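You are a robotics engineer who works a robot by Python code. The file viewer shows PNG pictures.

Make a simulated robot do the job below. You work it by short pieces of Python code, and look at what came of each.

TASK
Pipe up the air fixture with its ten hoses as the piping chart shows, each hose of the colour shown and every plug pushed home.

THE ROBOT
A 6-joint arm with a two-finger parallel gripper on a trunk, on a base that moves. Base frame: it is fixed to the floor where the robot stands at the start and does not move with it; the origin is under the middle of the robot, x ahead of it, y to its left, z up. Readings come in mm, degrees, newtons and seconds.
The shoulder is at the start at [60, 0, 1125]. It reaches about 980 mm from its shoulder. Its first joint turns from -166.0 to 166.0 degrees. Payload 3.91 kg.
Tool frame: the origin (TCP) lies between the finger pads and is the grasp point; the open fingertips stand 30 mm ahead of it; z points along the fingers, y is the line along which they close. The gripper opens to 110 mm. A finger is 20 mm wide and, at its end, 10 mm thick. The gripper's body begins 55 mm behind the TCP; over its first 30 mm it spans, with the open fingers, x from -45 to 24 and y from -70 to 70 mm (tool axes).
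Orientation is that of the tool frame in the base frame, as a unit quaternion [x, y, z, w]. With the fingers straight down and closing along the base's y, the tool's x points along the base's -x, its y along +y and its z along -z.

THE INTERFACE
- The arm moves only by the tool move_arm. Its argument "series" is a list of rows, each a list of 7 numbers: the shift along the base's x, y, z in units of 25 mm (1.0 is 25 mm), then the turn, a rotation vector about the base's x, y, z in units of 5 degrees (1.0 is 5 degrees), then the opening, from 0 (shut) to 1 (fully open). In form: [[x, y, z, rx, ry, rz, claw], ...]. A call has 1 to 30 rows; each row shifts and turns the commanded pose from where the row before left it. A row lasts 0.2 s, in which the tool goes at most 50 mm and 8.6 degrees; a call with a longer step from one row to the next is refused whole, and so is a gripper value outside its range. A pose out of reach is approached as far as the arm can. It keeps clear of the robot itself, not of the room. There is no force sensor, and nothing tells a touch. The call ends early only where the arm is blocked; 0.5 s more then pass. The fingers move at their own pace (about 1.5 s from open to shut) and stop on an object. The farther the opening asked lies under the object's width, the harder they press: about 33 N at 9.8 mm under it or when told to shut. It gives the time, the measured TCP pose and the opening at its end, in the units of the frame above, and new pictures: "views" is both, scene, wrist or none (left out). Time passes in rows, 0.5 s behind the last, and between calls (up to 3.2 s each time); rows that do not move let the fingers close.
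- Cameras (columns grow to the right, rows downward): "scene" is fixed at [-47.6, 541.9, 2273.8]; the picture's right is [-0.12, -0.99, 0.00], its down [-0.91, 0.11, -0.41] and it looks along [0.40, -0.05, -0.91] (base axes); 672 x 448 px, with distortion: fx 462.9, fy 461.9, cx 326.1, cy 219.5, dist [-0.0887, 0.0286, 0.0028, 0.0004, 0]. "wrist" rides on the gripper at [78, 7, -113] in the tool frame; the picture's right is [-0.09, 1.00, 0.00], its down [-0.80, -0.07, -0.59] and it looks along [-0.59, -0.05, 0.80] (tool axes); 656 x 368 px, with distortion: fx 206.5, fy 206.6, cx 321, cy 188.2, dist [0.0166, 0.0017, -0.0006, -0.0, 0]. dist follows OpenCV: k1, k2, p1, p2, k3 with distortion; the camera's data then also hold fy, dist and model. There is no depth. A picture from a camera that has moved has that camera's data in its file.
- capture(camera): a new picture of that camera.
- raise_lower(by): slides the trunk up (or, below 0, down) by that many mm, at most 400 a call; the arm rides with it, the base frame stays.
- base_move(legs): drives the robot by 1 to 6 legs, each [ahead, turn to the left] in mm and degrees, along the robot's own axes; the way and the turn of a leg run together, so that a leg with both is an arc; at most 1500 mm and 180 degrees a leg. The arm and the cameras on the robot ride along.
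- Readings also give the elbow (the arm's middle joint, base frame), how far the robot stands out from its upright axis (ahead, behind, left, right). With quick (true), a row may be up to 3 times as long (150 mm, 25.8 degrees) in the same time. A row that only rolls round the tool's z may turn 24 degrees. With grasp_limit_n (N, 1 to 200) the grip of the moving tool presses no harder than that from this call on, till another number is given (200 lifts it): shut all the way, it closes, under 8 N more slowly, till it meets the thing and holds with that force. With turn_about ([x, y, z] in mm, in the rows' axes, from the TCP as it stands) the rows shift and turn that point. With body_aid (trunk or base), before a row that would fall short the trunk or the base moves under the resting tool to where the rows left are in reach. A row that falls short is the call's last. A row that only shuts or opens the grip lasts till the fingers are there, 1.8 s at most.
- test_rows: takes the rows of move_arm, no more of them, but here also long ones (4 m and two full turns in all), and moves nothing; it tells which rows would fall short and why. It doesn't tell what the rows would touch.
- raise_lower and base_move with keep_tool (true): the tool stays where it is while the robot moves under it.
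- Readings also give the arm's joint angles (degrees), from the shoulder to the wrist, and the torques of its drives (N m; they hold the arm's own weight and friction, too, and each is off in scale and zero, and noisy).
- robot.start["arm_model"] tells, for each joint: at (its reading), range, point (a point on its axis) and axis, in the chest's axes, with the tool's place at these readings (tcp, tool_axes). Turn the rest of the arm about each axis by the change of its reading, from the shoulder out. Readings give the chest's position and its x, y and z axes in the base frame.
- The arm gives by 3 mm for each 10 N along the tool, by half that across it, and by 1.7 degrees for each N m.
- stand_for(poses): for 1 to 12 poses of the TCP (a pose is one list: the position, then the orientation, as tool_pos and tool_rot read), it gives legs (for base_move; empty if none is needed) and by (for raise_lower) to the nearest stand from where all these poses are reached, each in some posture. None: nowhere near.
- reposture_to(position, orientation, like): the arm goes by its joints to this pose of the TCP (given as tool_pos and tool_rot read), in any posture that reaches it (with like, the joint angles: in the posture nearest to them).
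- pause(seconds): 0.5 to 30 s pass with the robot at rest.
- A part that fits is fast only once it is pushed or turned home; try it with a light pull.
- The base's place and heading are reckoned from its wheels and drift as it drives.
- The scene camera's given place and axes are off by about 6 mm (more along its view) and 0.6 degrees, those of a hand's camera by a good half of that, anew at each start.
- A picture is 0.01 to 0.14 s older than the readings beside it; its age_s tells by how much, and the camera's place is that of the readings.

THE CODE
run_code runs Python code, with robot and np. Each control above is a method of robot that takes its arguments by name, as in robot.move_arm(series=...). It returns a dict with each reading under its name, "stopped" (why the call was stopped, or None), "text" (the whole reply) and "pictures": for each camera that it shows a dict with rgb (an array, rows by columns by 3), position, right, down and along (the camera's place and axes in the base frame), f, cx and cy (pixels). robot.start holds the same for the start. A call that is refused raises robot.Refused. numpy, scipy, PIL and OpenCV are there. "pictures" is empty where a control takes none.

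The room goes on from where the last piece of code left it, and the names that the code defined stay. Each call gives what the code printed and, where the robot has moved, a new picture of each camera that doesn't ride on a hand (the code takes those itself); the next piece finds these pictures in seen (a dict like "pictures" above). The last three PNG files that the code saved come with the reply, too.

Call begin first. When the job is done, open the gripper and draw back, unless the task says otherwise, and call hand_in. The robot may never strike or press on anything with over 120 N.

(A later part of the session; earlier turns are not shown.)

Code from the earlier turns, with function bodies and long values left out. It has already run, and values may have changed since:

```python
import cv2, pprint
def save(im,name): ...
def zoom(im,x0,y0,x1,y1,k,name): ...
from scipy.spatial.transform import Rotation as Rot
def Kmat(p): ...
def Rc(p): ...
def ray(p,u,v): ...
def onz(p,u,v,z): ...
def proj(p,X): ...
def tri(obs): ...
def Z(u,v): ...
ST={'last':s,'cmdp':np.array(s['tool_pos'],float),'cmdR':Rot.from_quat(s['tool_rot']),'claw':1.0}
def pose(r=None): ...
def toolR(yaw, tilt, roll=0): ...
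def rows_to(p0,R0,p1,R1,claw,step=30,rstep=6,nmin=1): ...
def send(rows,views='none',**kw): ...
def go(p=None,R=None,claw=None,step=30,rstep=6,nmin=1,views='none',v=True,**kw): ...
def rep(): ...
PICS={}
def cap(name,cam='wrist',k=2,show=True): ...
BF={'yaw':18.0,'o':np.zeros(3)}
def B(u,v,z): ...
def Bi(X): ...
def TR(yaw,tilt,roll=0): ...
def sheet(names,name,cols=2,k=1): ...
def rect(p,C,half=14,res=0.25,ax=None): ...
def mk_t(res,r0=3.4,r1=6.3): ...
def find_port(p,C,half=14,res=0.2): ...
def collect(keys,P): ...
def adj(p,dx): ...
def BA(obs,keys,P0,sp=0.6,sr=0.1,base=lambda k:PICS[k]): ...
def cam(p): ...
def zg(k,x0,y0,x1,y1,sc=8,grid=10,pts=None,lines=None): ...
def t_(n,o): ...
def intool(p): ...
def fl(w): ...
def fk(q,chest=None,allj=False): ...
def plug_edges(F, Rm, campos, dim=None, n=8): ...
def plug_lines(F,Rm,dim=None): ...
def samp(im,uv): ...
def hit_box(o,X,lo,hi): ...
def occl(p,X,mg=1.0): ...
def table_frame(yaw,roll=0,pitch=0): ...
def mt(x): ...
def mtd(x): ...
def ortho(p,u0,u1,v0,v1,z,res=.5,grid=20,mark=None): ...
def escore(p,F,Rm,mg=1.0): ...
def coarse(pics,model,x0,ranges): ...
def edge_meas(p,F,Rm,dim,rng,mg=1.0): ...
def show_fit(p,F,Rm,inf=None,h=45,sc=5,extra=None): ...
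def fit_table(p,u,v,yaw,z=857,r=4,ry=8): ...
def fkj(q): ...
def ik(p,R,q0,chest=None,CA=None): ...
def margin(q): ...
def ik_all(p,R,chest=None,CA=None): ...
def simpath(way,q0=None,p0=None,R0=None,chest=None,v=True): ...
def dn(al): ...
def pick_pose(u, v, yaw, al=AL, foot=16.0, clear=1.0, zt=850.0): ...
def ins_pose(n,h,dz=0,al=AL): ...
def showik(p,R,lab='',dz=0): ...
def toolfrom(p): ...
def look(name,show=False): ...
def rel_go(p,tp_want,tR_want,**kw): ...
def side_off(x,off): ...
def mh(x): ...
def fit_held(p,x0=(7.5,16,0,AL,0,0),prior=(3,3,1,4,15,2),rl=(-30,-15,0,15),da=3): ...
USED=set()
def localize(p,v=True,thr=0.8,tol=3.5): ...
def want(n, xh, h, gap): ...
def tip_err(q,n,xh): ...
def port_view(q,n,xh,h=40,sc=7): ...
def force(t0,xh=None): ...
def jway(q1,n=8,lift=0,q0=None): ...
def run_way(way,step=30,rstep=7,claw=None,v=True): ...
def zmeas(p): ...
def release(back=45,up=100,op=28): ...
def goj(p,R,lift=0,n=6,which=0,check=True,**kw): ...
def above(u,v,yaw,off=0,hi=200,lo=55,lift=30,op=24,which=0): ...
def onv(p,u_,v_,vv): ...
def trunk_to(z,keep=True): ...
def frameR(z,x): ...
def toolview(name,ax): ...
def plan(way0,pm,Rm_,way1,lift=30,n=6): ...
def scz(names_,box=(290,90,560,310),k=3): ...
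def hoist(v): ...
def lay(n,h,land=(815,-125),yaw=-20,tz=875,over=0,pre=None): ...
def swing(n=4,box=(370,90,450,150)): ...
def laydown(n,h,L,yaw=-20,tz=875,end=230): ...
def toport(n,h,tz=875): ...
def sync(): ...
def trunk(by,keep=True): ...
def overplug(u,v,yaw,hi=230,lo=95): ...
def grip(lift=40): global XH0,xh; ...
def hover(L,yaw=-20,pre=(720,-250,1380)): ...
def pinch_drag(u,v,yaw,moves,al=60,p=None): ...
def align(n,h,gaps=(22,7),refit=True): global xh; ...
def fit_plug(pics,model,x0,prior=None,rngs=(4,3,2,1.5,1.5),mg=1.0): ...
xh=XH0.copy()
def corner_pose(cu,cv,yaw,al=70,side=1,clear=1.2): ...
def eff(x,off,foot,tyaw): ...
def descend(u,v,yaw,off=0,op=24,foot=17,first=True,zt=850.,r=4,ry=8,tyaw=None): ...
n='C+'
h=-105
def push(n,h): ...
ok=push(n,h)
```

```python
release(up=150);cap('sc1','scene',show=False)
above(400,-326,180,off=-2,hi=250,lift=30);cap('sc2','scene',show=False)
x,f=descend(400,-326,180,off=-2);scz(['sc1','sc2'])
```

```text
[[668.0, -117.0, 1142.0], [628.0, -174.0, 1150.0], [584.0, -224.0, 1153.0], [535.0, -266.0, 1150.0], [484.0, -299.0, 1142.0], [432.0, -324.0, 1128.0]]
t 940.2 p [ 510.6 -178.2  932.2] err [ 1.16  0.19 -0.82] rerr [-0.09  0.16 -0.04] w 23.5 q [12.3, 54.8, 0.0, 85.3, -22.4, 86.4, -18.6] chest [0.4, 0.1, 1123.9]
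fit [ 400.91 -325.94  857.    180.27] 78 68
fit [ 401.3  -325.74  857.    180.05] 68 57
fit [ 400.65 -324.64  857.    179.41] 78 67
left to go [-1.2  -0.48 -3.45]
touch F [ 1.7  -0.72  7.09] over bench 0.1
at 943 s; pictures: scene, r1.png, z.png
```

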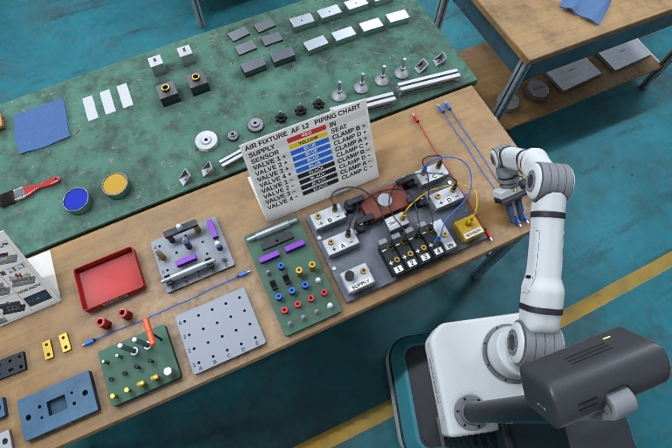

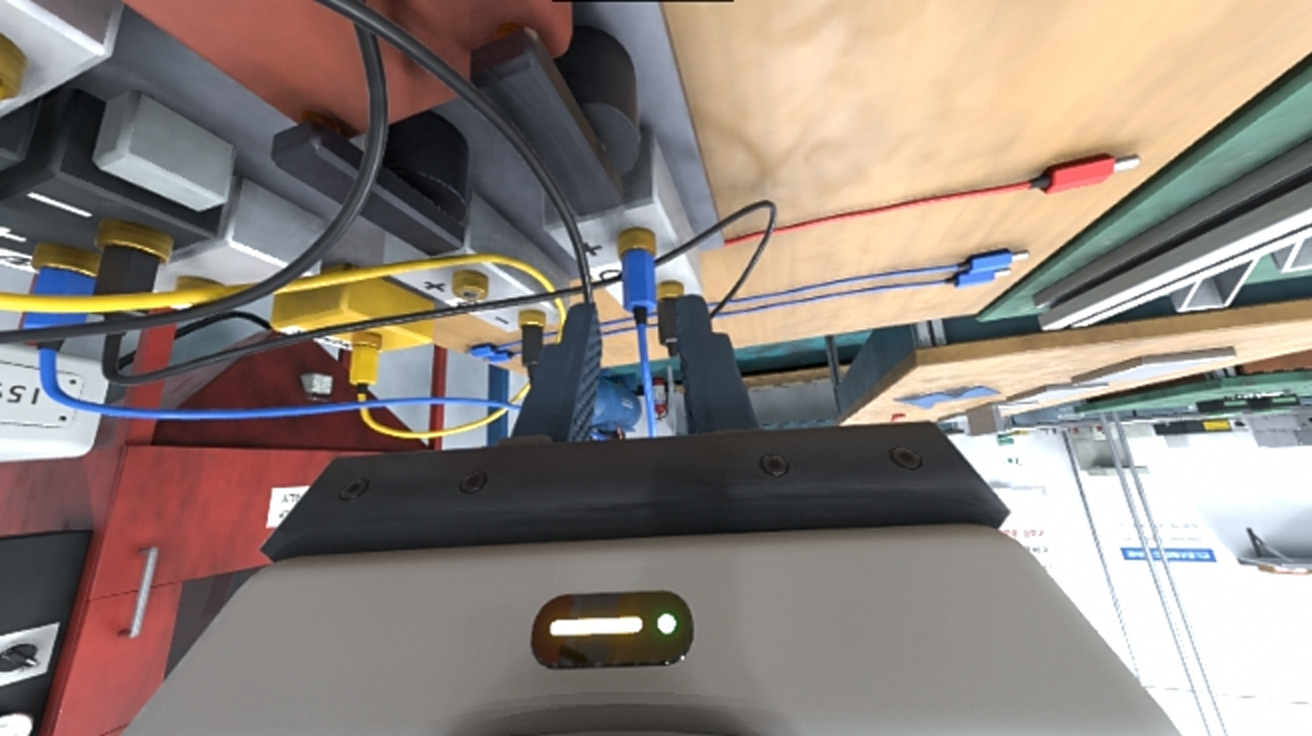

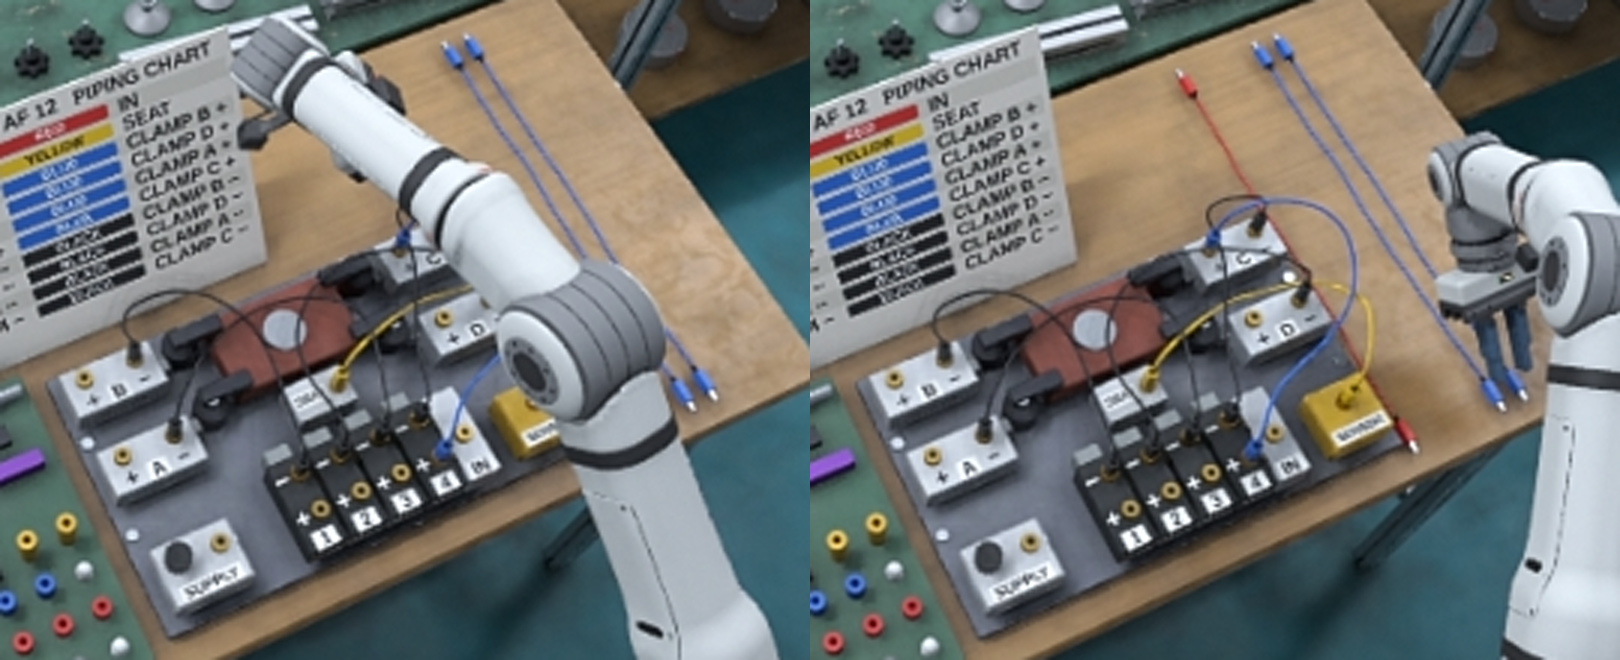

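```python
grip();sync()
way=[(B(440,-326,1020),TR(0,-50)),(B(410,-326,1130),TR(0,-15)),(B(325,-324,1185),TR(-10,15))]
print(simpath(way));run_way(way,step=10,rstep=4);cap('sc1','scene',show=False)
n='3+';h=-20
trunk_to(850)
pw,Rw=want(n,xh,h,55)
way=[(B(370,-160,1150),TR(-20,35)),(B(430,-20,1100),TR(-20,40)),(pw+[0,0,30],Rw),(pw,Rw)]
print(simpath(way));run_way(way,step=10,rstep=4);look('l2',True);cap('sc2','scene',show=False);scz(['sc1','sc2']);e=align(n,h)
```

```text
width 14.6
held [ 7.09 18.31  0.27 40.13 28.42 -0.66] 54 49 sd [0.24 0.14 0.1  0.27 0.98 0.36] tip [15.43  0.43 49.34]
  q [ 12  47   0  84 -22  94 -22] margin 21 err 0.0 jump 2 min|q6| 86
  q [ 20  20   0 101 -10  71 -33] margin 24 err 0.0 jump 4 min|q6| 71
  q [ 36  -2   0 120  13  52 -51] margin 27 err 0.0 jump 5 min|q6| 52
(np.True_, array([ 36.48,  -2.17,   0.  , 120.45,  13.3 ,  51.56, -51.43]))
t 954.0 p [ 409.1 -212.7 1185. ] err [ 1.38 -2.07 -0.  ] rerr [0.13 0.27 0.06] w 14.6 q [36.6, -1.9, 0.0, 120.0, 13.4, 52.0, -51.5] chest [0.5, -0.0, 1123.9]
t 958.6 p [ 407.8 -212.  1186.5] err [0. 0. 0.] rerr [0. 0. 0.] w 14.6 q [36.8, -2.3, 0.0, 77.4, 11.0, 94.4, -42.5] chest [0.5, 0.5, 852.5]
  q [  9 -25   0 107   4  63  -8] margin 25 err 0.0 jump 7 min|q6| 63
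  q [-27 -23   0 115 -23  54  38] margin 32 err 0.0 jump 6 min|q6| 54
  q [-40 -20   0 122 -34  52  58] margin 25 err 0.0 jump 5 min|q6| 52
  q [-40 -19   0 126 -37  48  62] margin 21 err 0.0 jump 2 min|q6| 48
(np.True_, array([-40.34, -19.08,   0.  , 125.91, -36.5 ,  47.81,  61.54]))
t 961.4 p [ 404.8 -122.8 1166.6] err [   6.38 -291.74  151.3 ] rerr [ 0.07 15.07  4.59] w 14.6 q [26.0, -15.4, 0.0, 94.8, 11.6, 78.2, -28.5] chest [0.5, 0.5, 852.6]
width 14.6
held [ 7.03 18.51  0.21 40.13 27.32 -0.14] 54 45 tip [15.51  0.25 49.53]
tip change [ 0.08 -0.18  0.2 ]
gap 22 tip [ -94.3  -275.53  201.74] ['IN', 'D+']
gap 7 tip [ -94.3  -275.52  201.73] ['IN', 'D+']
again tip [ -94.3  -275.54  201.74] ['IN', 'D+']
again tip [ -94.27 -275.49  201.73] ['IN', 'D+']
at 964 s; pictures: scene, l2.png, z.png, z1.png
```

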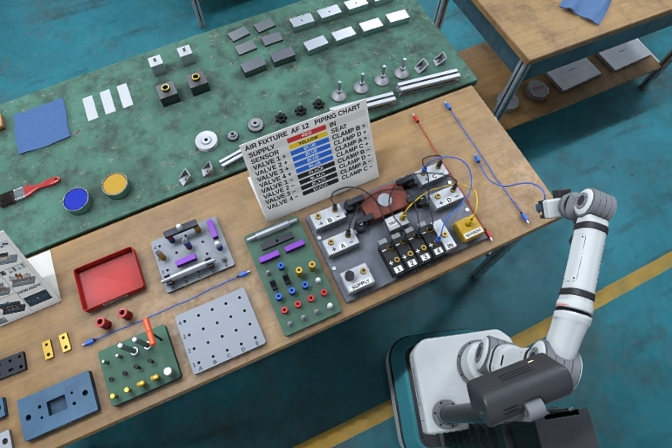

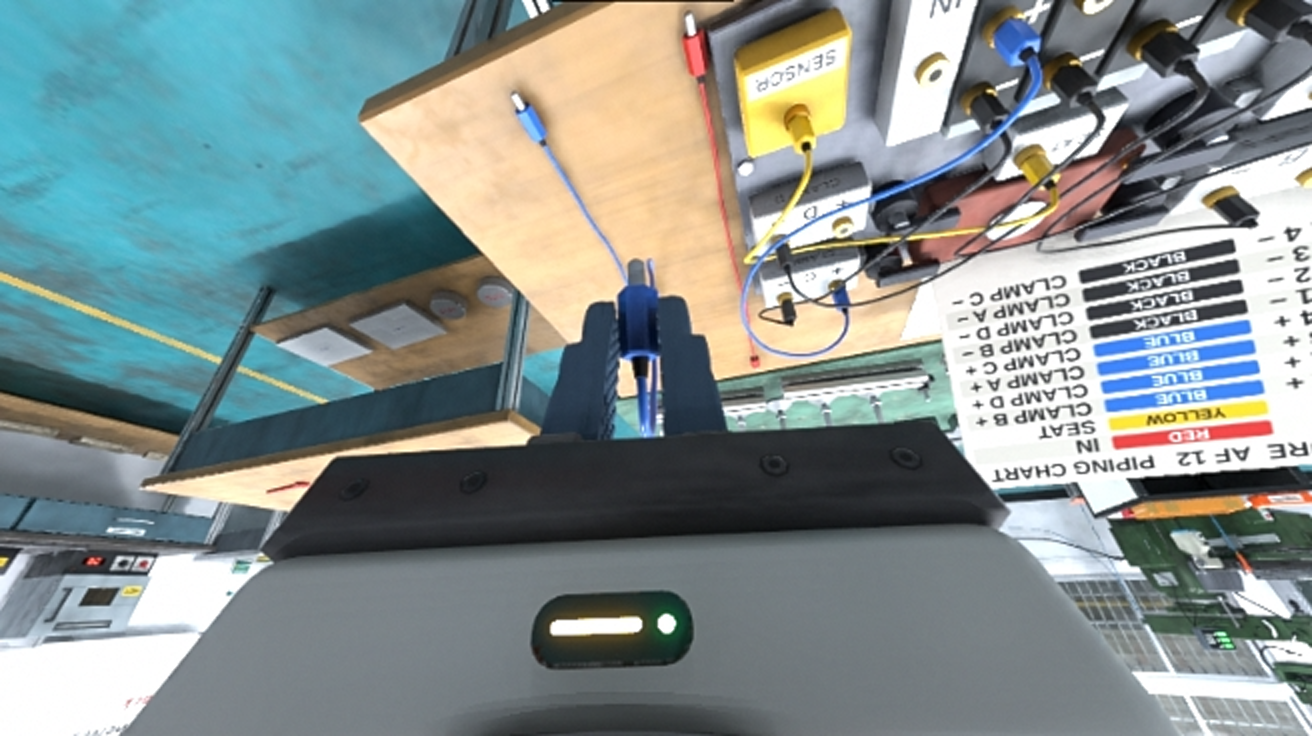

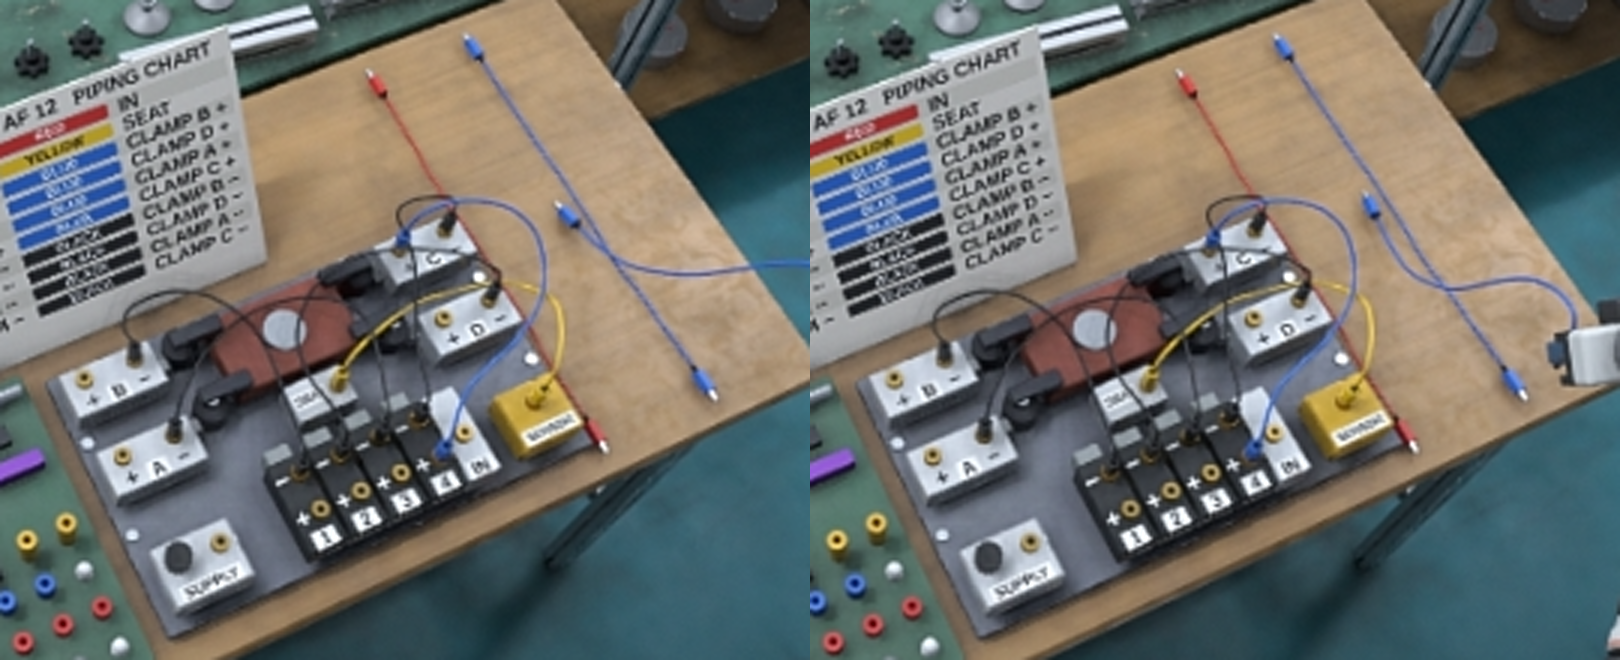

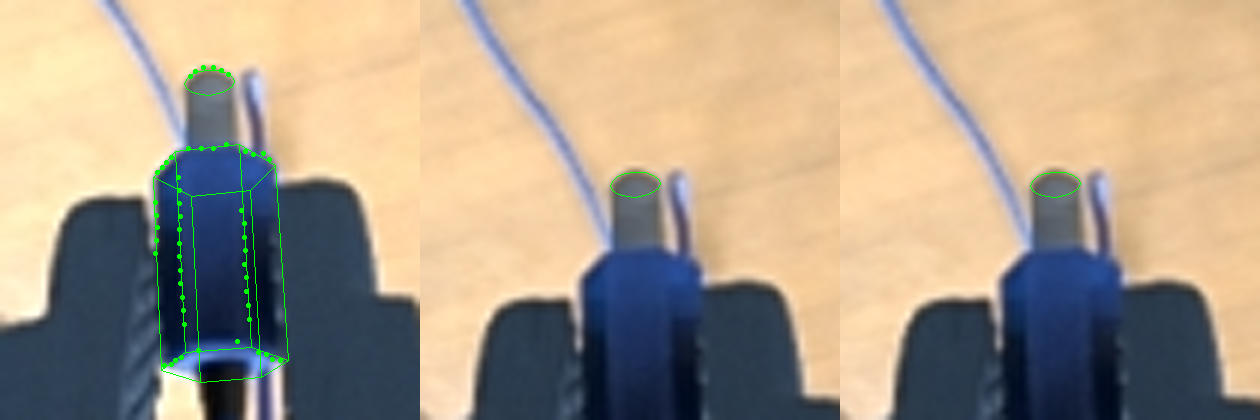

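```python
print(ST['last']['text']);print([k for k in ST['last']])
sync()
def send(rows,views='none',**kw):
    for i in range(0,len(rows),30):
        ch=[[float(x) for x in r] for r in rows[i:i+30]]
        r=robot.move_arm(series=ch,views=(views if i+30>=len(rows) else 'none'),**kw)
        ST['last']=r
        for q in ch:
            ST['cmdp']=ST['cmdp']+np.array(q[:3])*25; ST['cmdR']=Rot.from_rotvec(np.radians(np.array(q[3:6])*5))*ST['cmdR']; ST['claw']=q[6]
        p,R=pose(r)
        if r['stopped'] or np.linalg.norm(p-ST['cmdp'])>16 or np.degrees((R*ST['cmdR'].inv()).magnitude())>3 or 'short' in r['text']:
            print('STOPPED/SHORT',r['text']); sync(); raise RuntimeError('stopped')
    return r
def test(way):
    rows=[];p0,R0=ST['cmdp'],ST['cmdR']
    for p1,R1 in way: rows+=rows_to(p0,R0,p1,R1,ST['claw'],150,40);p0,R0=np.array(p1,float),R1
    print(robot.test_rows(series=[[float(x) for x in r] for r in rows])['text'])
pw,Rw=want(n,xh,h,55)
test([(B(420,-160,1130),TR(-20,35)),(B(440,-20,1090),TR(-20,40)),(pw+[0,0,30],Rw),(pw,Rw),(pw-[0,0,75],Rw)])
```

```text
time: 964.3
tool_pos: [404.8, -122.8, 1166.5]
tool_rot: [-0.021, 0.976, 0.001, 0.217]
width: 14.6
joint angles: [26.0, -15.4, 0.0, 94.8, 11.6, 78.2, -28.6]
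joint torques: [-0.87, -4.54, -0.29, -7.98, 0.17, -0.54, 0.08]
elbow: [-2.8, 31.9, 1247.5]
out of reach, approached as far as the arm can: row 1 (row 1: the arm would meet the robot's body; short by 8.0 mm and 0.0 degrees)
joints allow a turn about the tool's z of: [200.0, -140.0]
trunk travel left (down, up): [-275.0, 335.0]
robot x, y, heading: [-3.7, -2.5, 0.2]
stands out: [427.0, 260.0, 263.0, 263.0]
chest position: [0.5, 0.5, 852.6]
chest axes: [[1.0, 0.0001, 0.0], [-0.0001, 1.0, 0.0], [0.0, 0.0, 1.0]]
['stopped', 'text', 'time', 'tool_pos', 'tool_rot', 'width', 'joint angles', 'joint torques', 'elbow', 'out of reach, approached as far as the arm can', "joints allow a turn about the tool's z of", 'trunk travel left (down, up)', 'robot x, y, heading', 'stands out', 'chest position', 'chest axes', 'pictures']
would fall short: row 1, 2, 3, 4, 5 (row 1: the arm would meet the robot's body; short by 113.0 mm and 11.0 degrees; another posture of the arm reaches the last pose; with body_aid the robot looks for a place from which the rows are in reach)
at 964 s; pictures: scene
```

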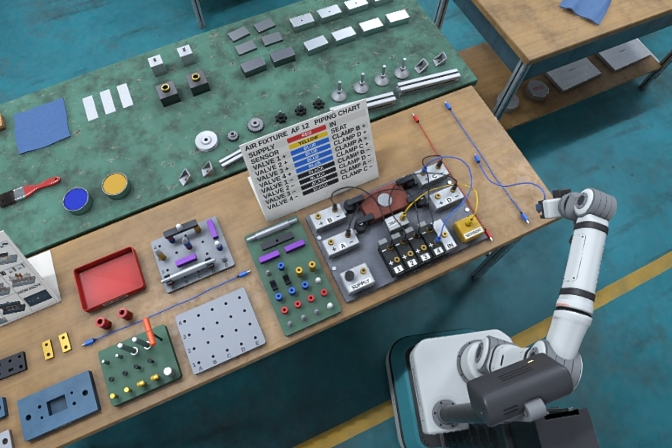

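```python
way=[(B(420,-240,1150),TR(-15,25)),(B(440,-150,1120),TR(-20,32)),(B(445,-20,1090),TR(-20,40)),(pw+[0,0,30],Rw),(pw,Rw)]
test(way+[(pw-[0,0,75],Rw)]);print(simpath(way))
```

```text
every row is in reach
  q [ 18  -8   0  91   9  73 -21] margin 39 err 0.0 jump 3 min|q6| 73
  q [  1 -16   0 105  -1  59   1] margin 42 err 0.0 jump 7 min|q6| 59
  q [-27 -21   0 115 -24  51  39] margin 32 err 0.0 jump 7 min|q6| 51
  q [-40 -20   0 122 -34  52  58] margin 25 err 0.0 jump 6 min|q6| 51
  q [-40 -19   0 126 -36  48  61] margin 21 err 0.0 jump 2 min|q6| 48
(np.True_, array([-40.23, -19.17,   0.  , 125.96, -36.31,  47.61,  61.48]))
at 964 s; pictures: scene
```

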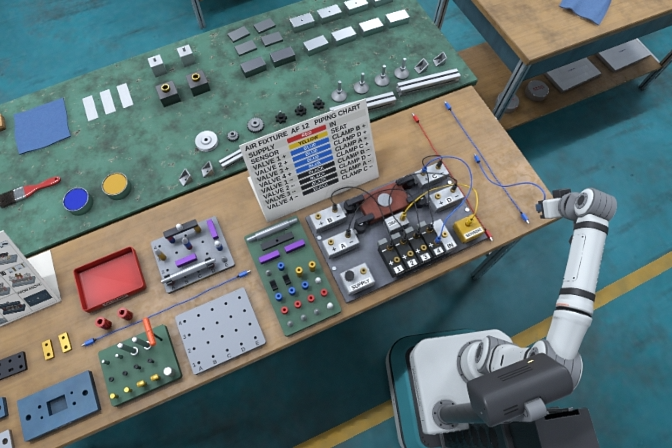

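```python
way=[(B(425,-240,1185),TR(-15,25)),(B(450,-150,1150),TR(-20,32)),(B(448,-20,1095),TR(-20,40)),(pw+[0,0,30],Rw),(pw,Rw)]
test(way);run_way(way,step=10,rstep=4);look('l2',True);cap('sc2','scene',show=False);save(zg('sc2',380,120,540,280,5,10),'z.png');e=align(n,h)
```

```text
every row is in reach
t 974.9 p [ 400.   165.7 1013. ] err [ 1.65 -3.21 -2.5 ] rerr [-0.01 -0.    0.3 ] w 14.6 q [-39.6, -19.2, 0.0, 126.1, -36.1, 47.0, 60.7] chest [0.5, 0.5, 852.6]
width 14.6
held [ 7.06 18.63  0.05 40.15 28.15  0.  ] 46 36 tip [15.62  0.05 49.61]
tip change [ 0.19 -0.37  0.27]
gap 22 tip [-0.25  0.53 23.41] ['IN', '1+', '2+', '3+', 'A+']
gap 7 tip [-0.19  0.    5.4 ] ['IN', '2+', '3+', 'A+']
at 978 s; pictures: scene, l2.png, z.png, z1.png
```

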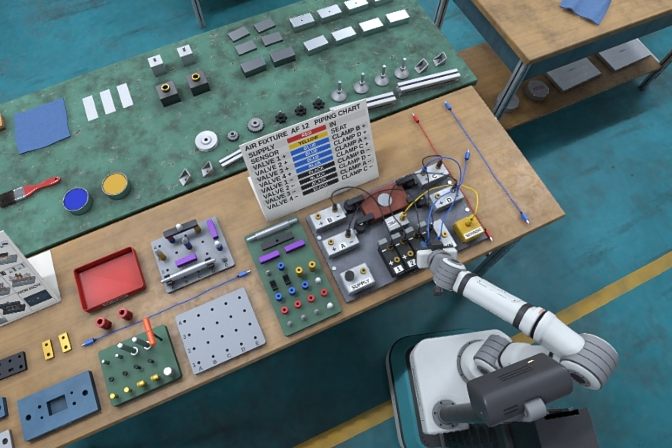

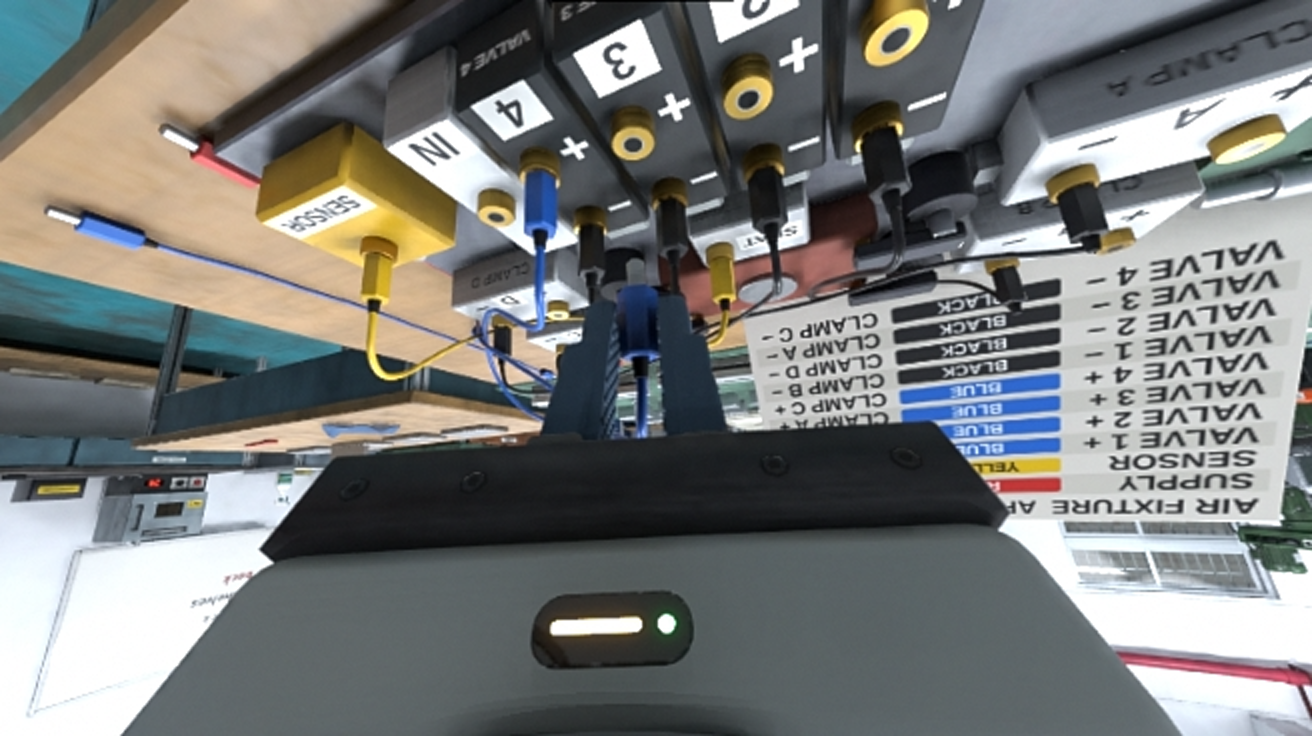

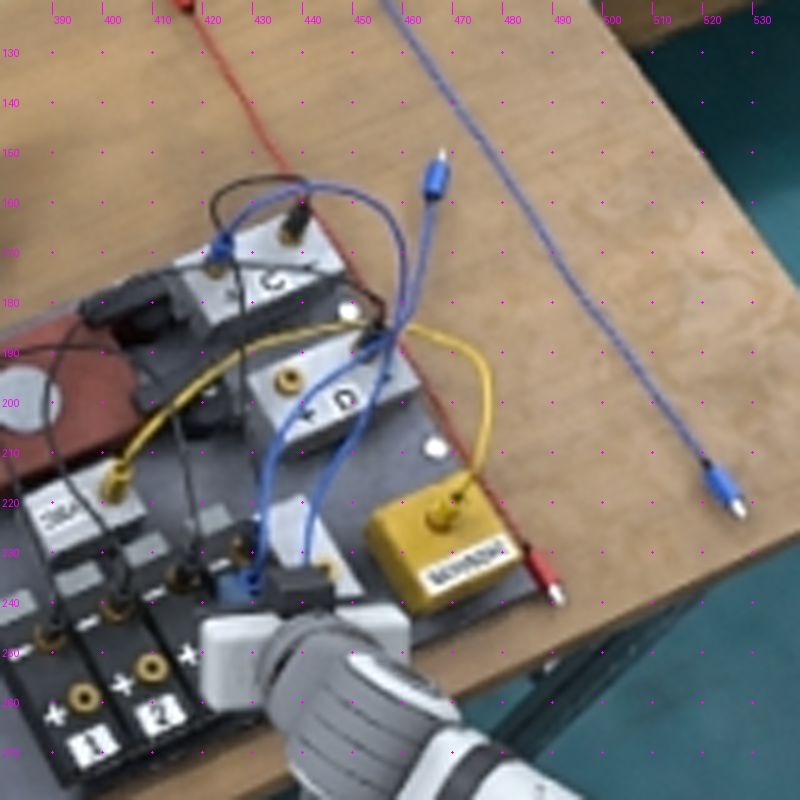

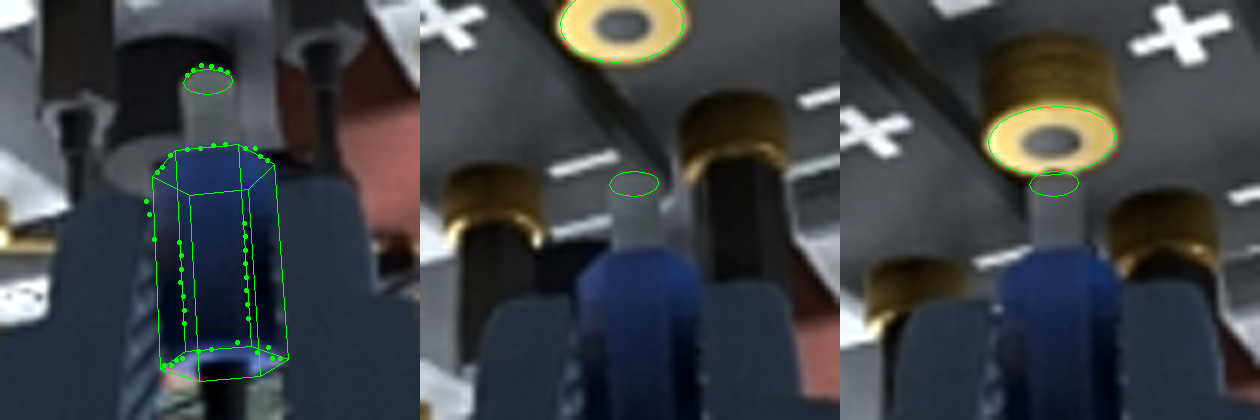

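```python
ok=push(n,h)
if ok:
    release(up=90);trunk_to(1125,False)
    for yw in(-50,-42,-36,-15): showik(*pick_pose(720,-311,yw),'yaw %d'%yw)
    overplug(718,-309,-44,hi=260,lo=90)
```

```text
cmd -4.5 tip [ 0.02  0.07 -3.17] F [ 0.15 -0.69  3.49] w 14.6 3
cmd -20.5 tip [  0.31   0.04 -13.31] F [ 0.81 -1.79 18.93] w 14.6 3
cmd -10.8 tip [  0.35   0.12 -13.34] F [-0.65  1.14 -5.84] w 14.6 3
cmd -17.3 tip [  0.25   0.15 -13.19] F [ 2.38 -2.33  6.73] w 14.6 3
LATCHED
t 990.9 p [ 370.   169.3 1345.8] err [0. 0. 0.] rerr [0. 0. 0.] w 28.5 q [-44.2, -23.2, 0.0, 119.6, -33.0, 58.2, 57.9] chest [-0.8, 0.6, 1123.6]
yaw -50 [([-2, 56, 96, -120, 30, -33], 44), ([-2, 56, 96, 60, -30, 147], 24)]
yaw -42 [([0, 55, 98, -137, 27, -24], 27), ([0, 55, 98, 43, -27, 156], 15)]
yaw -36 [([2, 54, 100, -151, 26, -16], 13), ([2, 54, 100, 29, -26, 164], 8)]
yaw -15 [([9, 54, 100, 158, 25, 12], 5), ([9, 54, 100, -22, -25, -168], 3)]
 [([-1, 55, 98, -132, 28, -26], 31), ([-1, 55, 98, 48, -28, 154], 17)]
[[473.0, 21.0, 1338.0], [539.0, -22.0, 1320.0], [598.0, -75.0, 1291.0], [645.0, -139.0, 1251.0], [679.0, -211.0, 1200.0], [695.0, -287.0, 1138.0]]
t 999.7 p [747.9 -63.  967.8] err [-1.51  0.47 -0.22] rerr [ 0.07 -0.2   0.19] w 23.8 q [-0.7, 44.3, 0.0, 101.4, -120.6, 23.8, -38.9] chest [-0.6, 0.7, 1123.6]
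at 1000 s; pictures: scene, z2.png, r1.png, z.png
```

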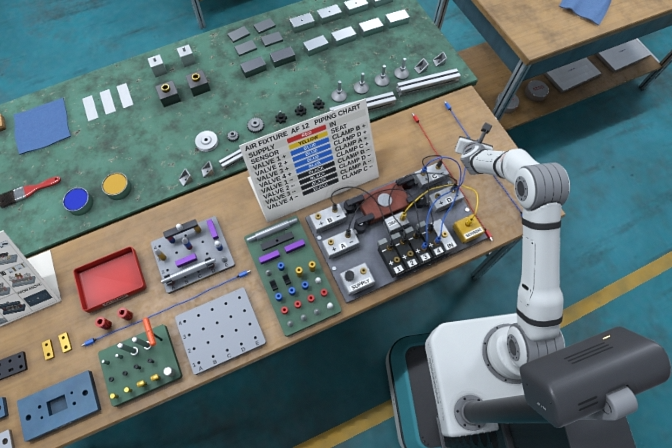

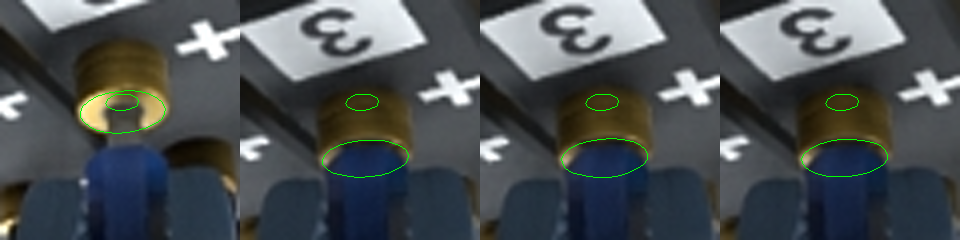

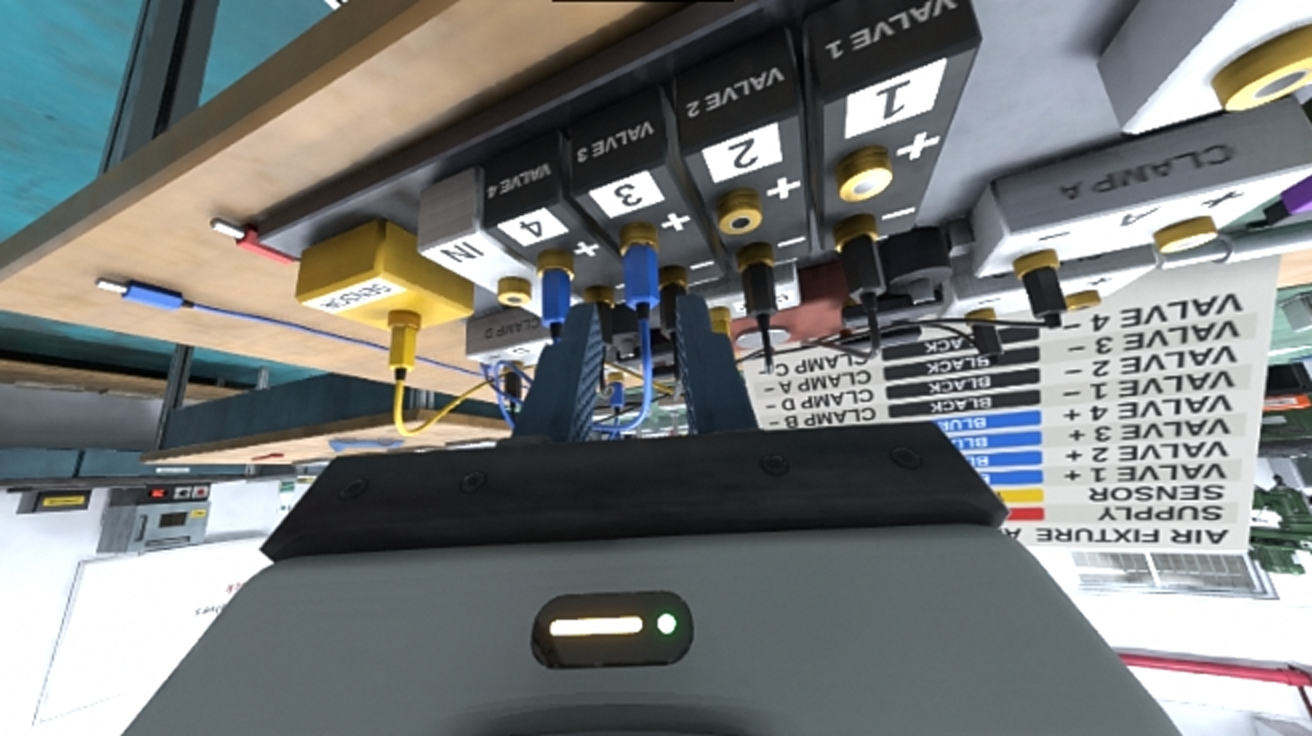

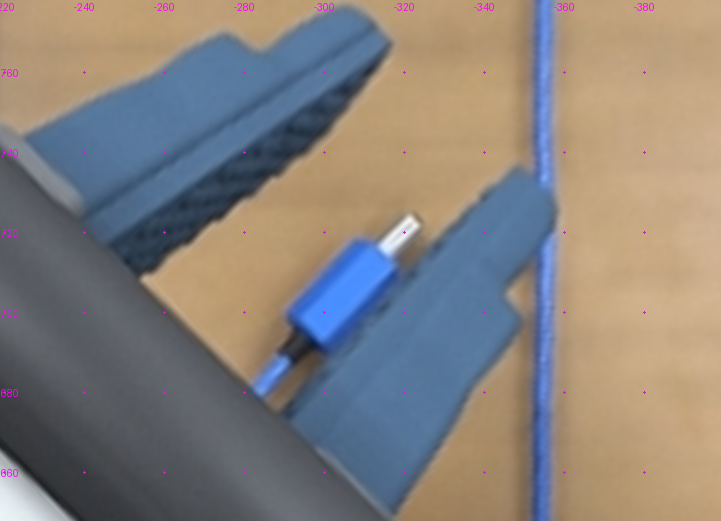

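```python
pp,pR=pick_pose(713.5,-313.5,-42);go(pp+[0,0,50],pR,step=10,rstep=3)
x,f=descend(713.5,-313.5,-42)
grip()
n='A+';h=-70
pw,Rw=want(n,xh,h,60);showik(pw,Rw)
way=plan([(B(665,-260,1060),ST['cmdR'])],B(690,-20,1130),Rw,[(B(680,170,1120),Rw),(B(610,300,1100),Rw),(pw+[0,0,50],Rw),(pw,Rw)],lift=45);test(way)
```

```text
t 1001.2 p [745.7 -69.5 927.2] err [-0.31  0.62 -0.82] rerr [0.14 0.14 0.14] w 23.8 q [0.6, 48.4, 0.0, 101.6, -132.6, 24.6, -28.8] chest [-0.5, 0.7, 1123.5]
fit [ 713.62 -313.06  857.    -43.98] 78 74
fit [ 712.93 -313.6   857.    -43.66] 76 67
fit [ 713.29 -313.48  857.    -43.24] 77 73
left to go [-0.34  0.69 -1.03]
touch F [ 2.97 -3.87  0.47] over bench 0.0
touch F [-0.92  0.29  5.08] over bench -0.1
width 14.5
held [ 7.1  17.07  0.07 40.09 30.19 -0.65] 52 43 sd [0.24 0.14 0.13 0.27 1.14 0.41] tip [14.64  0.23 48.39]
 [([-61, 50, 73, -37, 78, 128], 37), ([-61, 50, 73, 143, -78, -52], 21)]
[[665, -260, 1060], [687, -237, 1107], [700, -208, 1139], [707, -171, 1157], [708, -128, 1161], [702, -77, 1151], [690, -20, 1130], [680, 170, 1120], [610, 300, 1100], [583, 310, 1070], [583, 310, 1020]]
ok True [-61.  50.   0.  73. -37.  78. 128.]
every row is in reach
at 1007 s; pictures: scene, z.png, z2.png
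```

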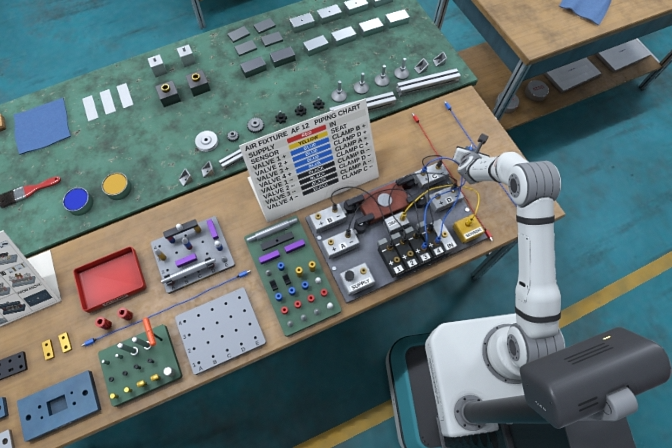

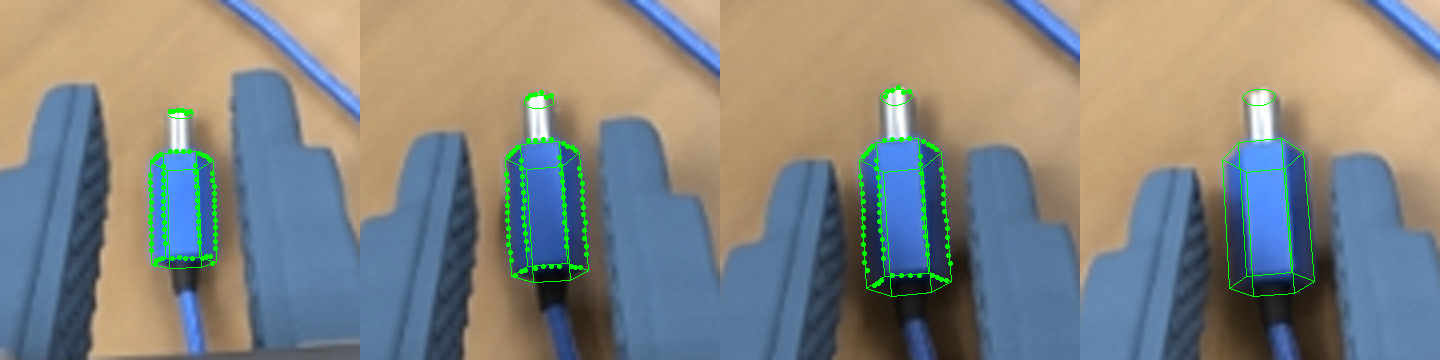

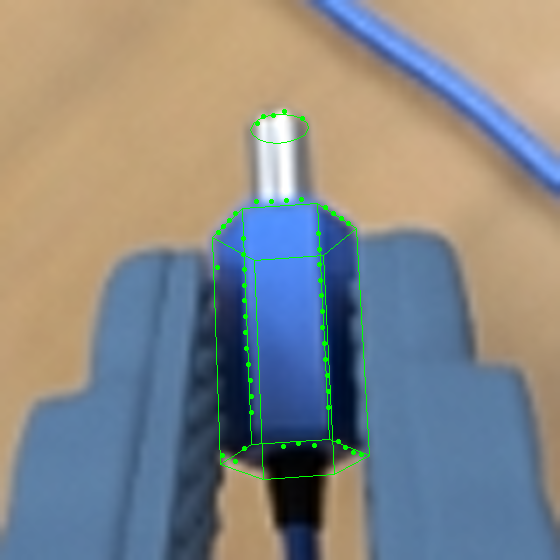

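```python
way=plan([(B(665,-260,1060),ST['cmdR'])],B(690,-20,1120),Rw,[(B(680,170,1115),Rw),(B(610,300,1100),Rw),(pw+[0,0,50],Rw),(pw,Rw)],lift=15)
run_way(way[:7],step=15,rstep=6);cap('sc1','scene',show=False);run_way(way[7:],step=14);look('k5',True);cap('sc2','scene',show=False);scz(['sc1','sc2'])
e=align(n,h)
```

```text
[[665, -260, 1060], [686, -237, 1088], [700, -207, 1109], [707, -170, 1122], [707, -127, 1127], [702, -77, 1126], [690, -20, 1120], [680, 170, 1115], [610, 300, 1100], [583, 310, 1070], [583, 310, 1020]]
ok True [-61.  50.   0.  73. -37.  78. 128.]
t 1016.8 p [ 663.   191.5 1119.3] err [-0.78  2.04 -0.7 ] rerr [-0.28 -0.12 -0.21] w 14.5 q [-29.6, 35.3, 0.0, 84.6, -46.1, 63.1, 105.0] chest [-0.3, 0.7, 1123.5]
t 1024.2 p [ 461.   470.5 1018.9] err [-1.09 -1.23 -0.66] rerr [-0.38 -0.07 -0.25] w 14.5 q [-60.9, 50.2, 0.0, 73.7, -37.3, 78.0, 128.6] chest [-0.7, 0.6, 1123.5]
width 14.5
held [ 7.03 17.48 -0.23 40.11 30.23 -0.07] 49 43 tip [14.85 -0.21 48.75]
tip change [ 0.21 -0.44  0.36]
gap 22 tip [ 1.07 -0.13 20.96] ['SUPPLY', '1+', 'A+', 'B+']
gap 7 tip [-0.72  0.1   6.19] ['SUPPLY', 'A+', 'B+']
again tip [0.38 0.34 6.1 ] ['SUPPLY', 'A+', 'B+']
at 1027 s; pictures: scene, k5.png, z.png, z1.png
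```

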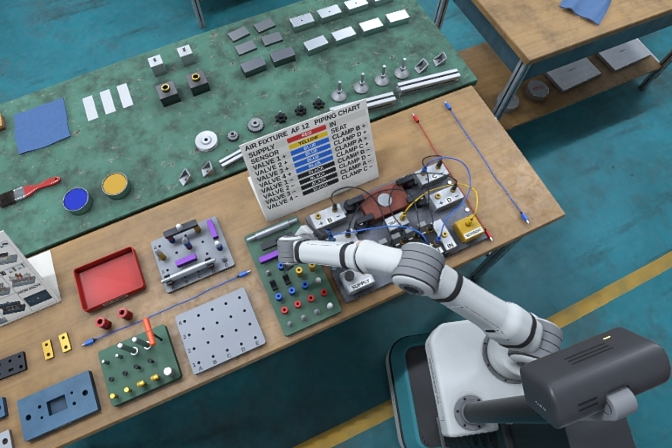

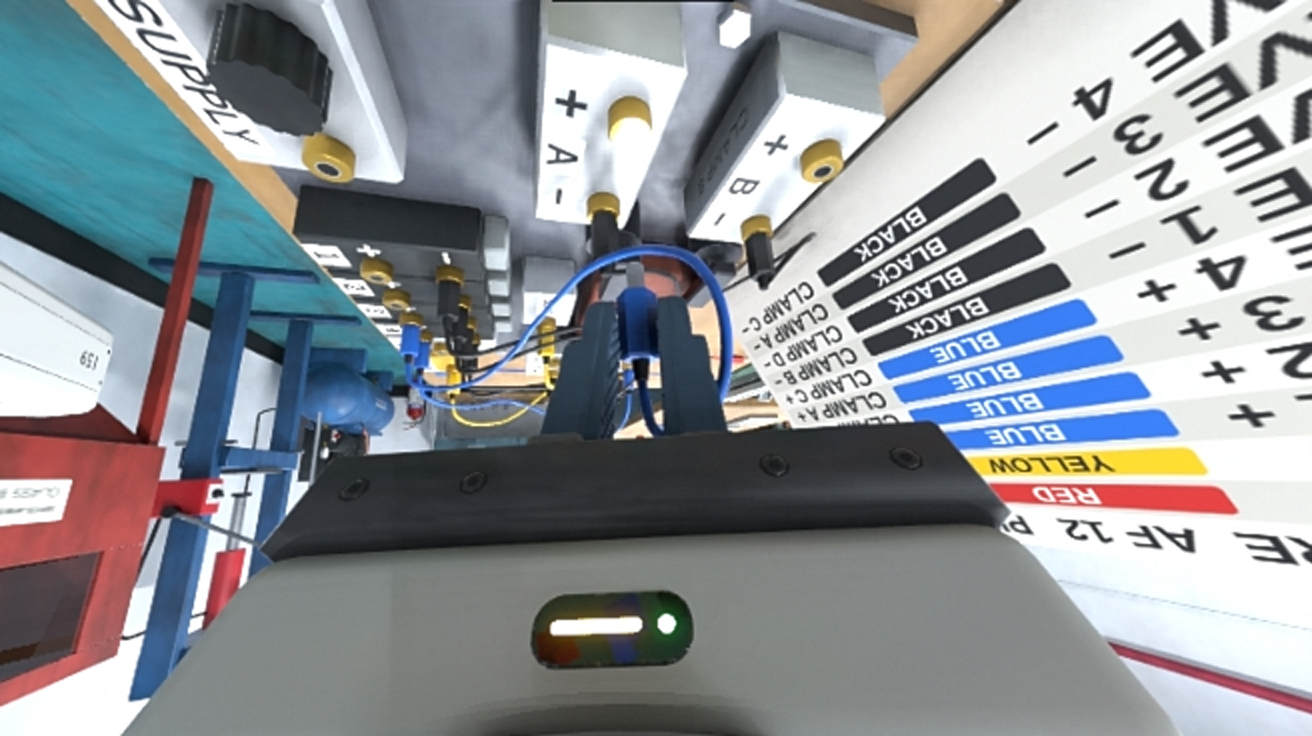

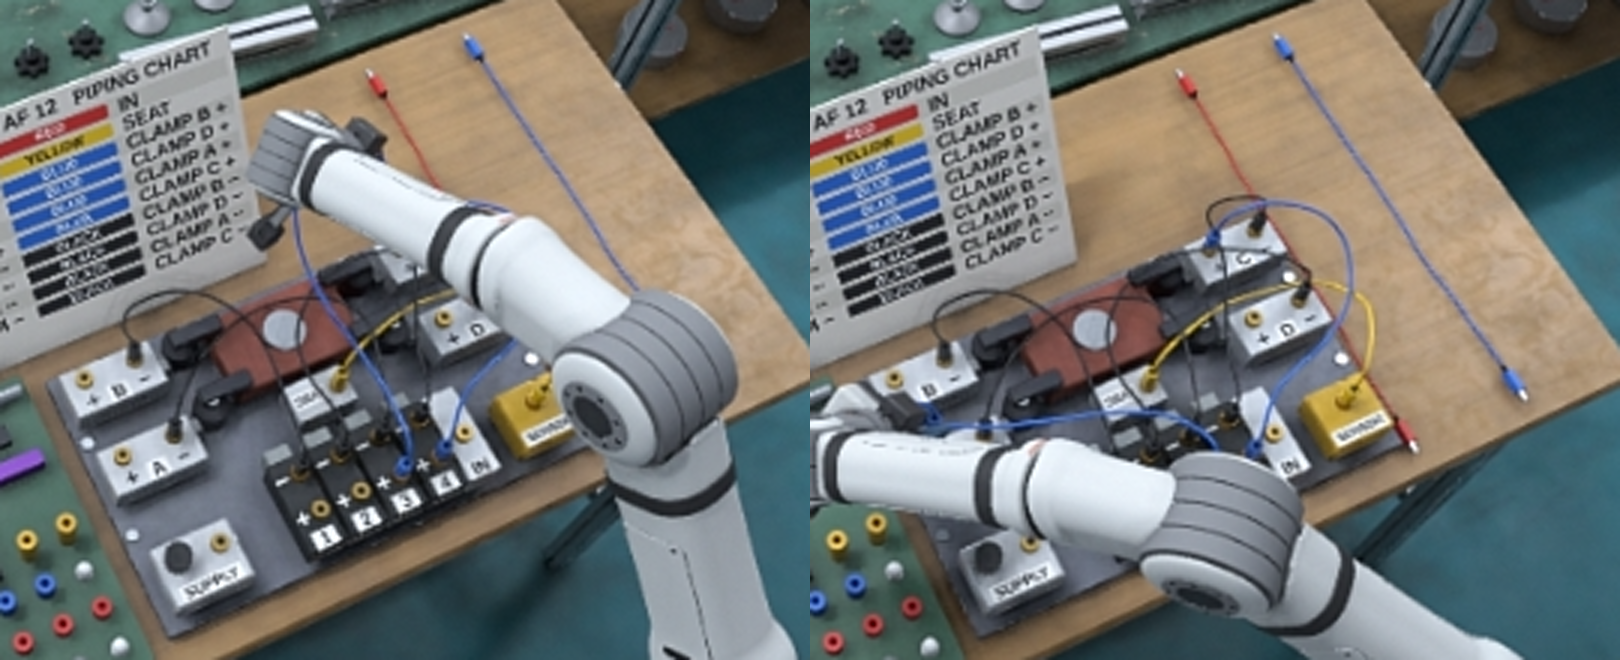

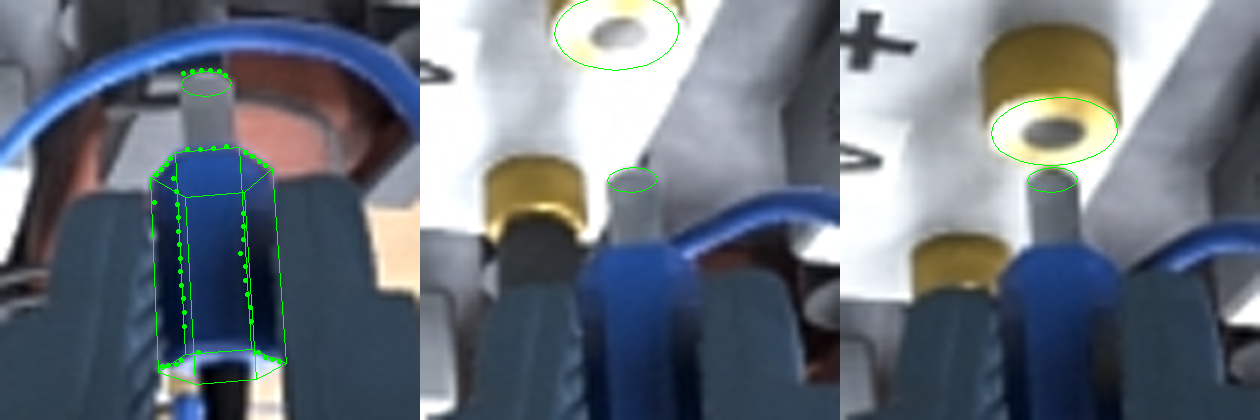

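```python
ok=push(n,h)
print(ok)
if ok:
    release(up=130)
    look('a',True)
```

```text
cmd -4.5 tip [ 0.13 -0.08 -3.04] F [-1.63 -0.07  1.84] w 14.5 2
cmd -20.5 tip [ -0.05  -0.05 -13.38] F [-1.88 -1.29 17.17] w 14.5 2
cmd -10.8 tip [ -0.07   0.09 -13.22] F [-3.25 -1.   -2.81] w 14.5 2
cmd -9.3 tip [  0.16   0.1  -13.24] F [-2.32  0.68 -6.98] w 14.5 2
cmd -17.3 tip [ -0.03   0.06 -13.27] F [-2.49 -0.74 10.91] w 14.5 2
LATCHED
True
at 1038 s; pictures: scene, z2.png, r1.png, a.png
```

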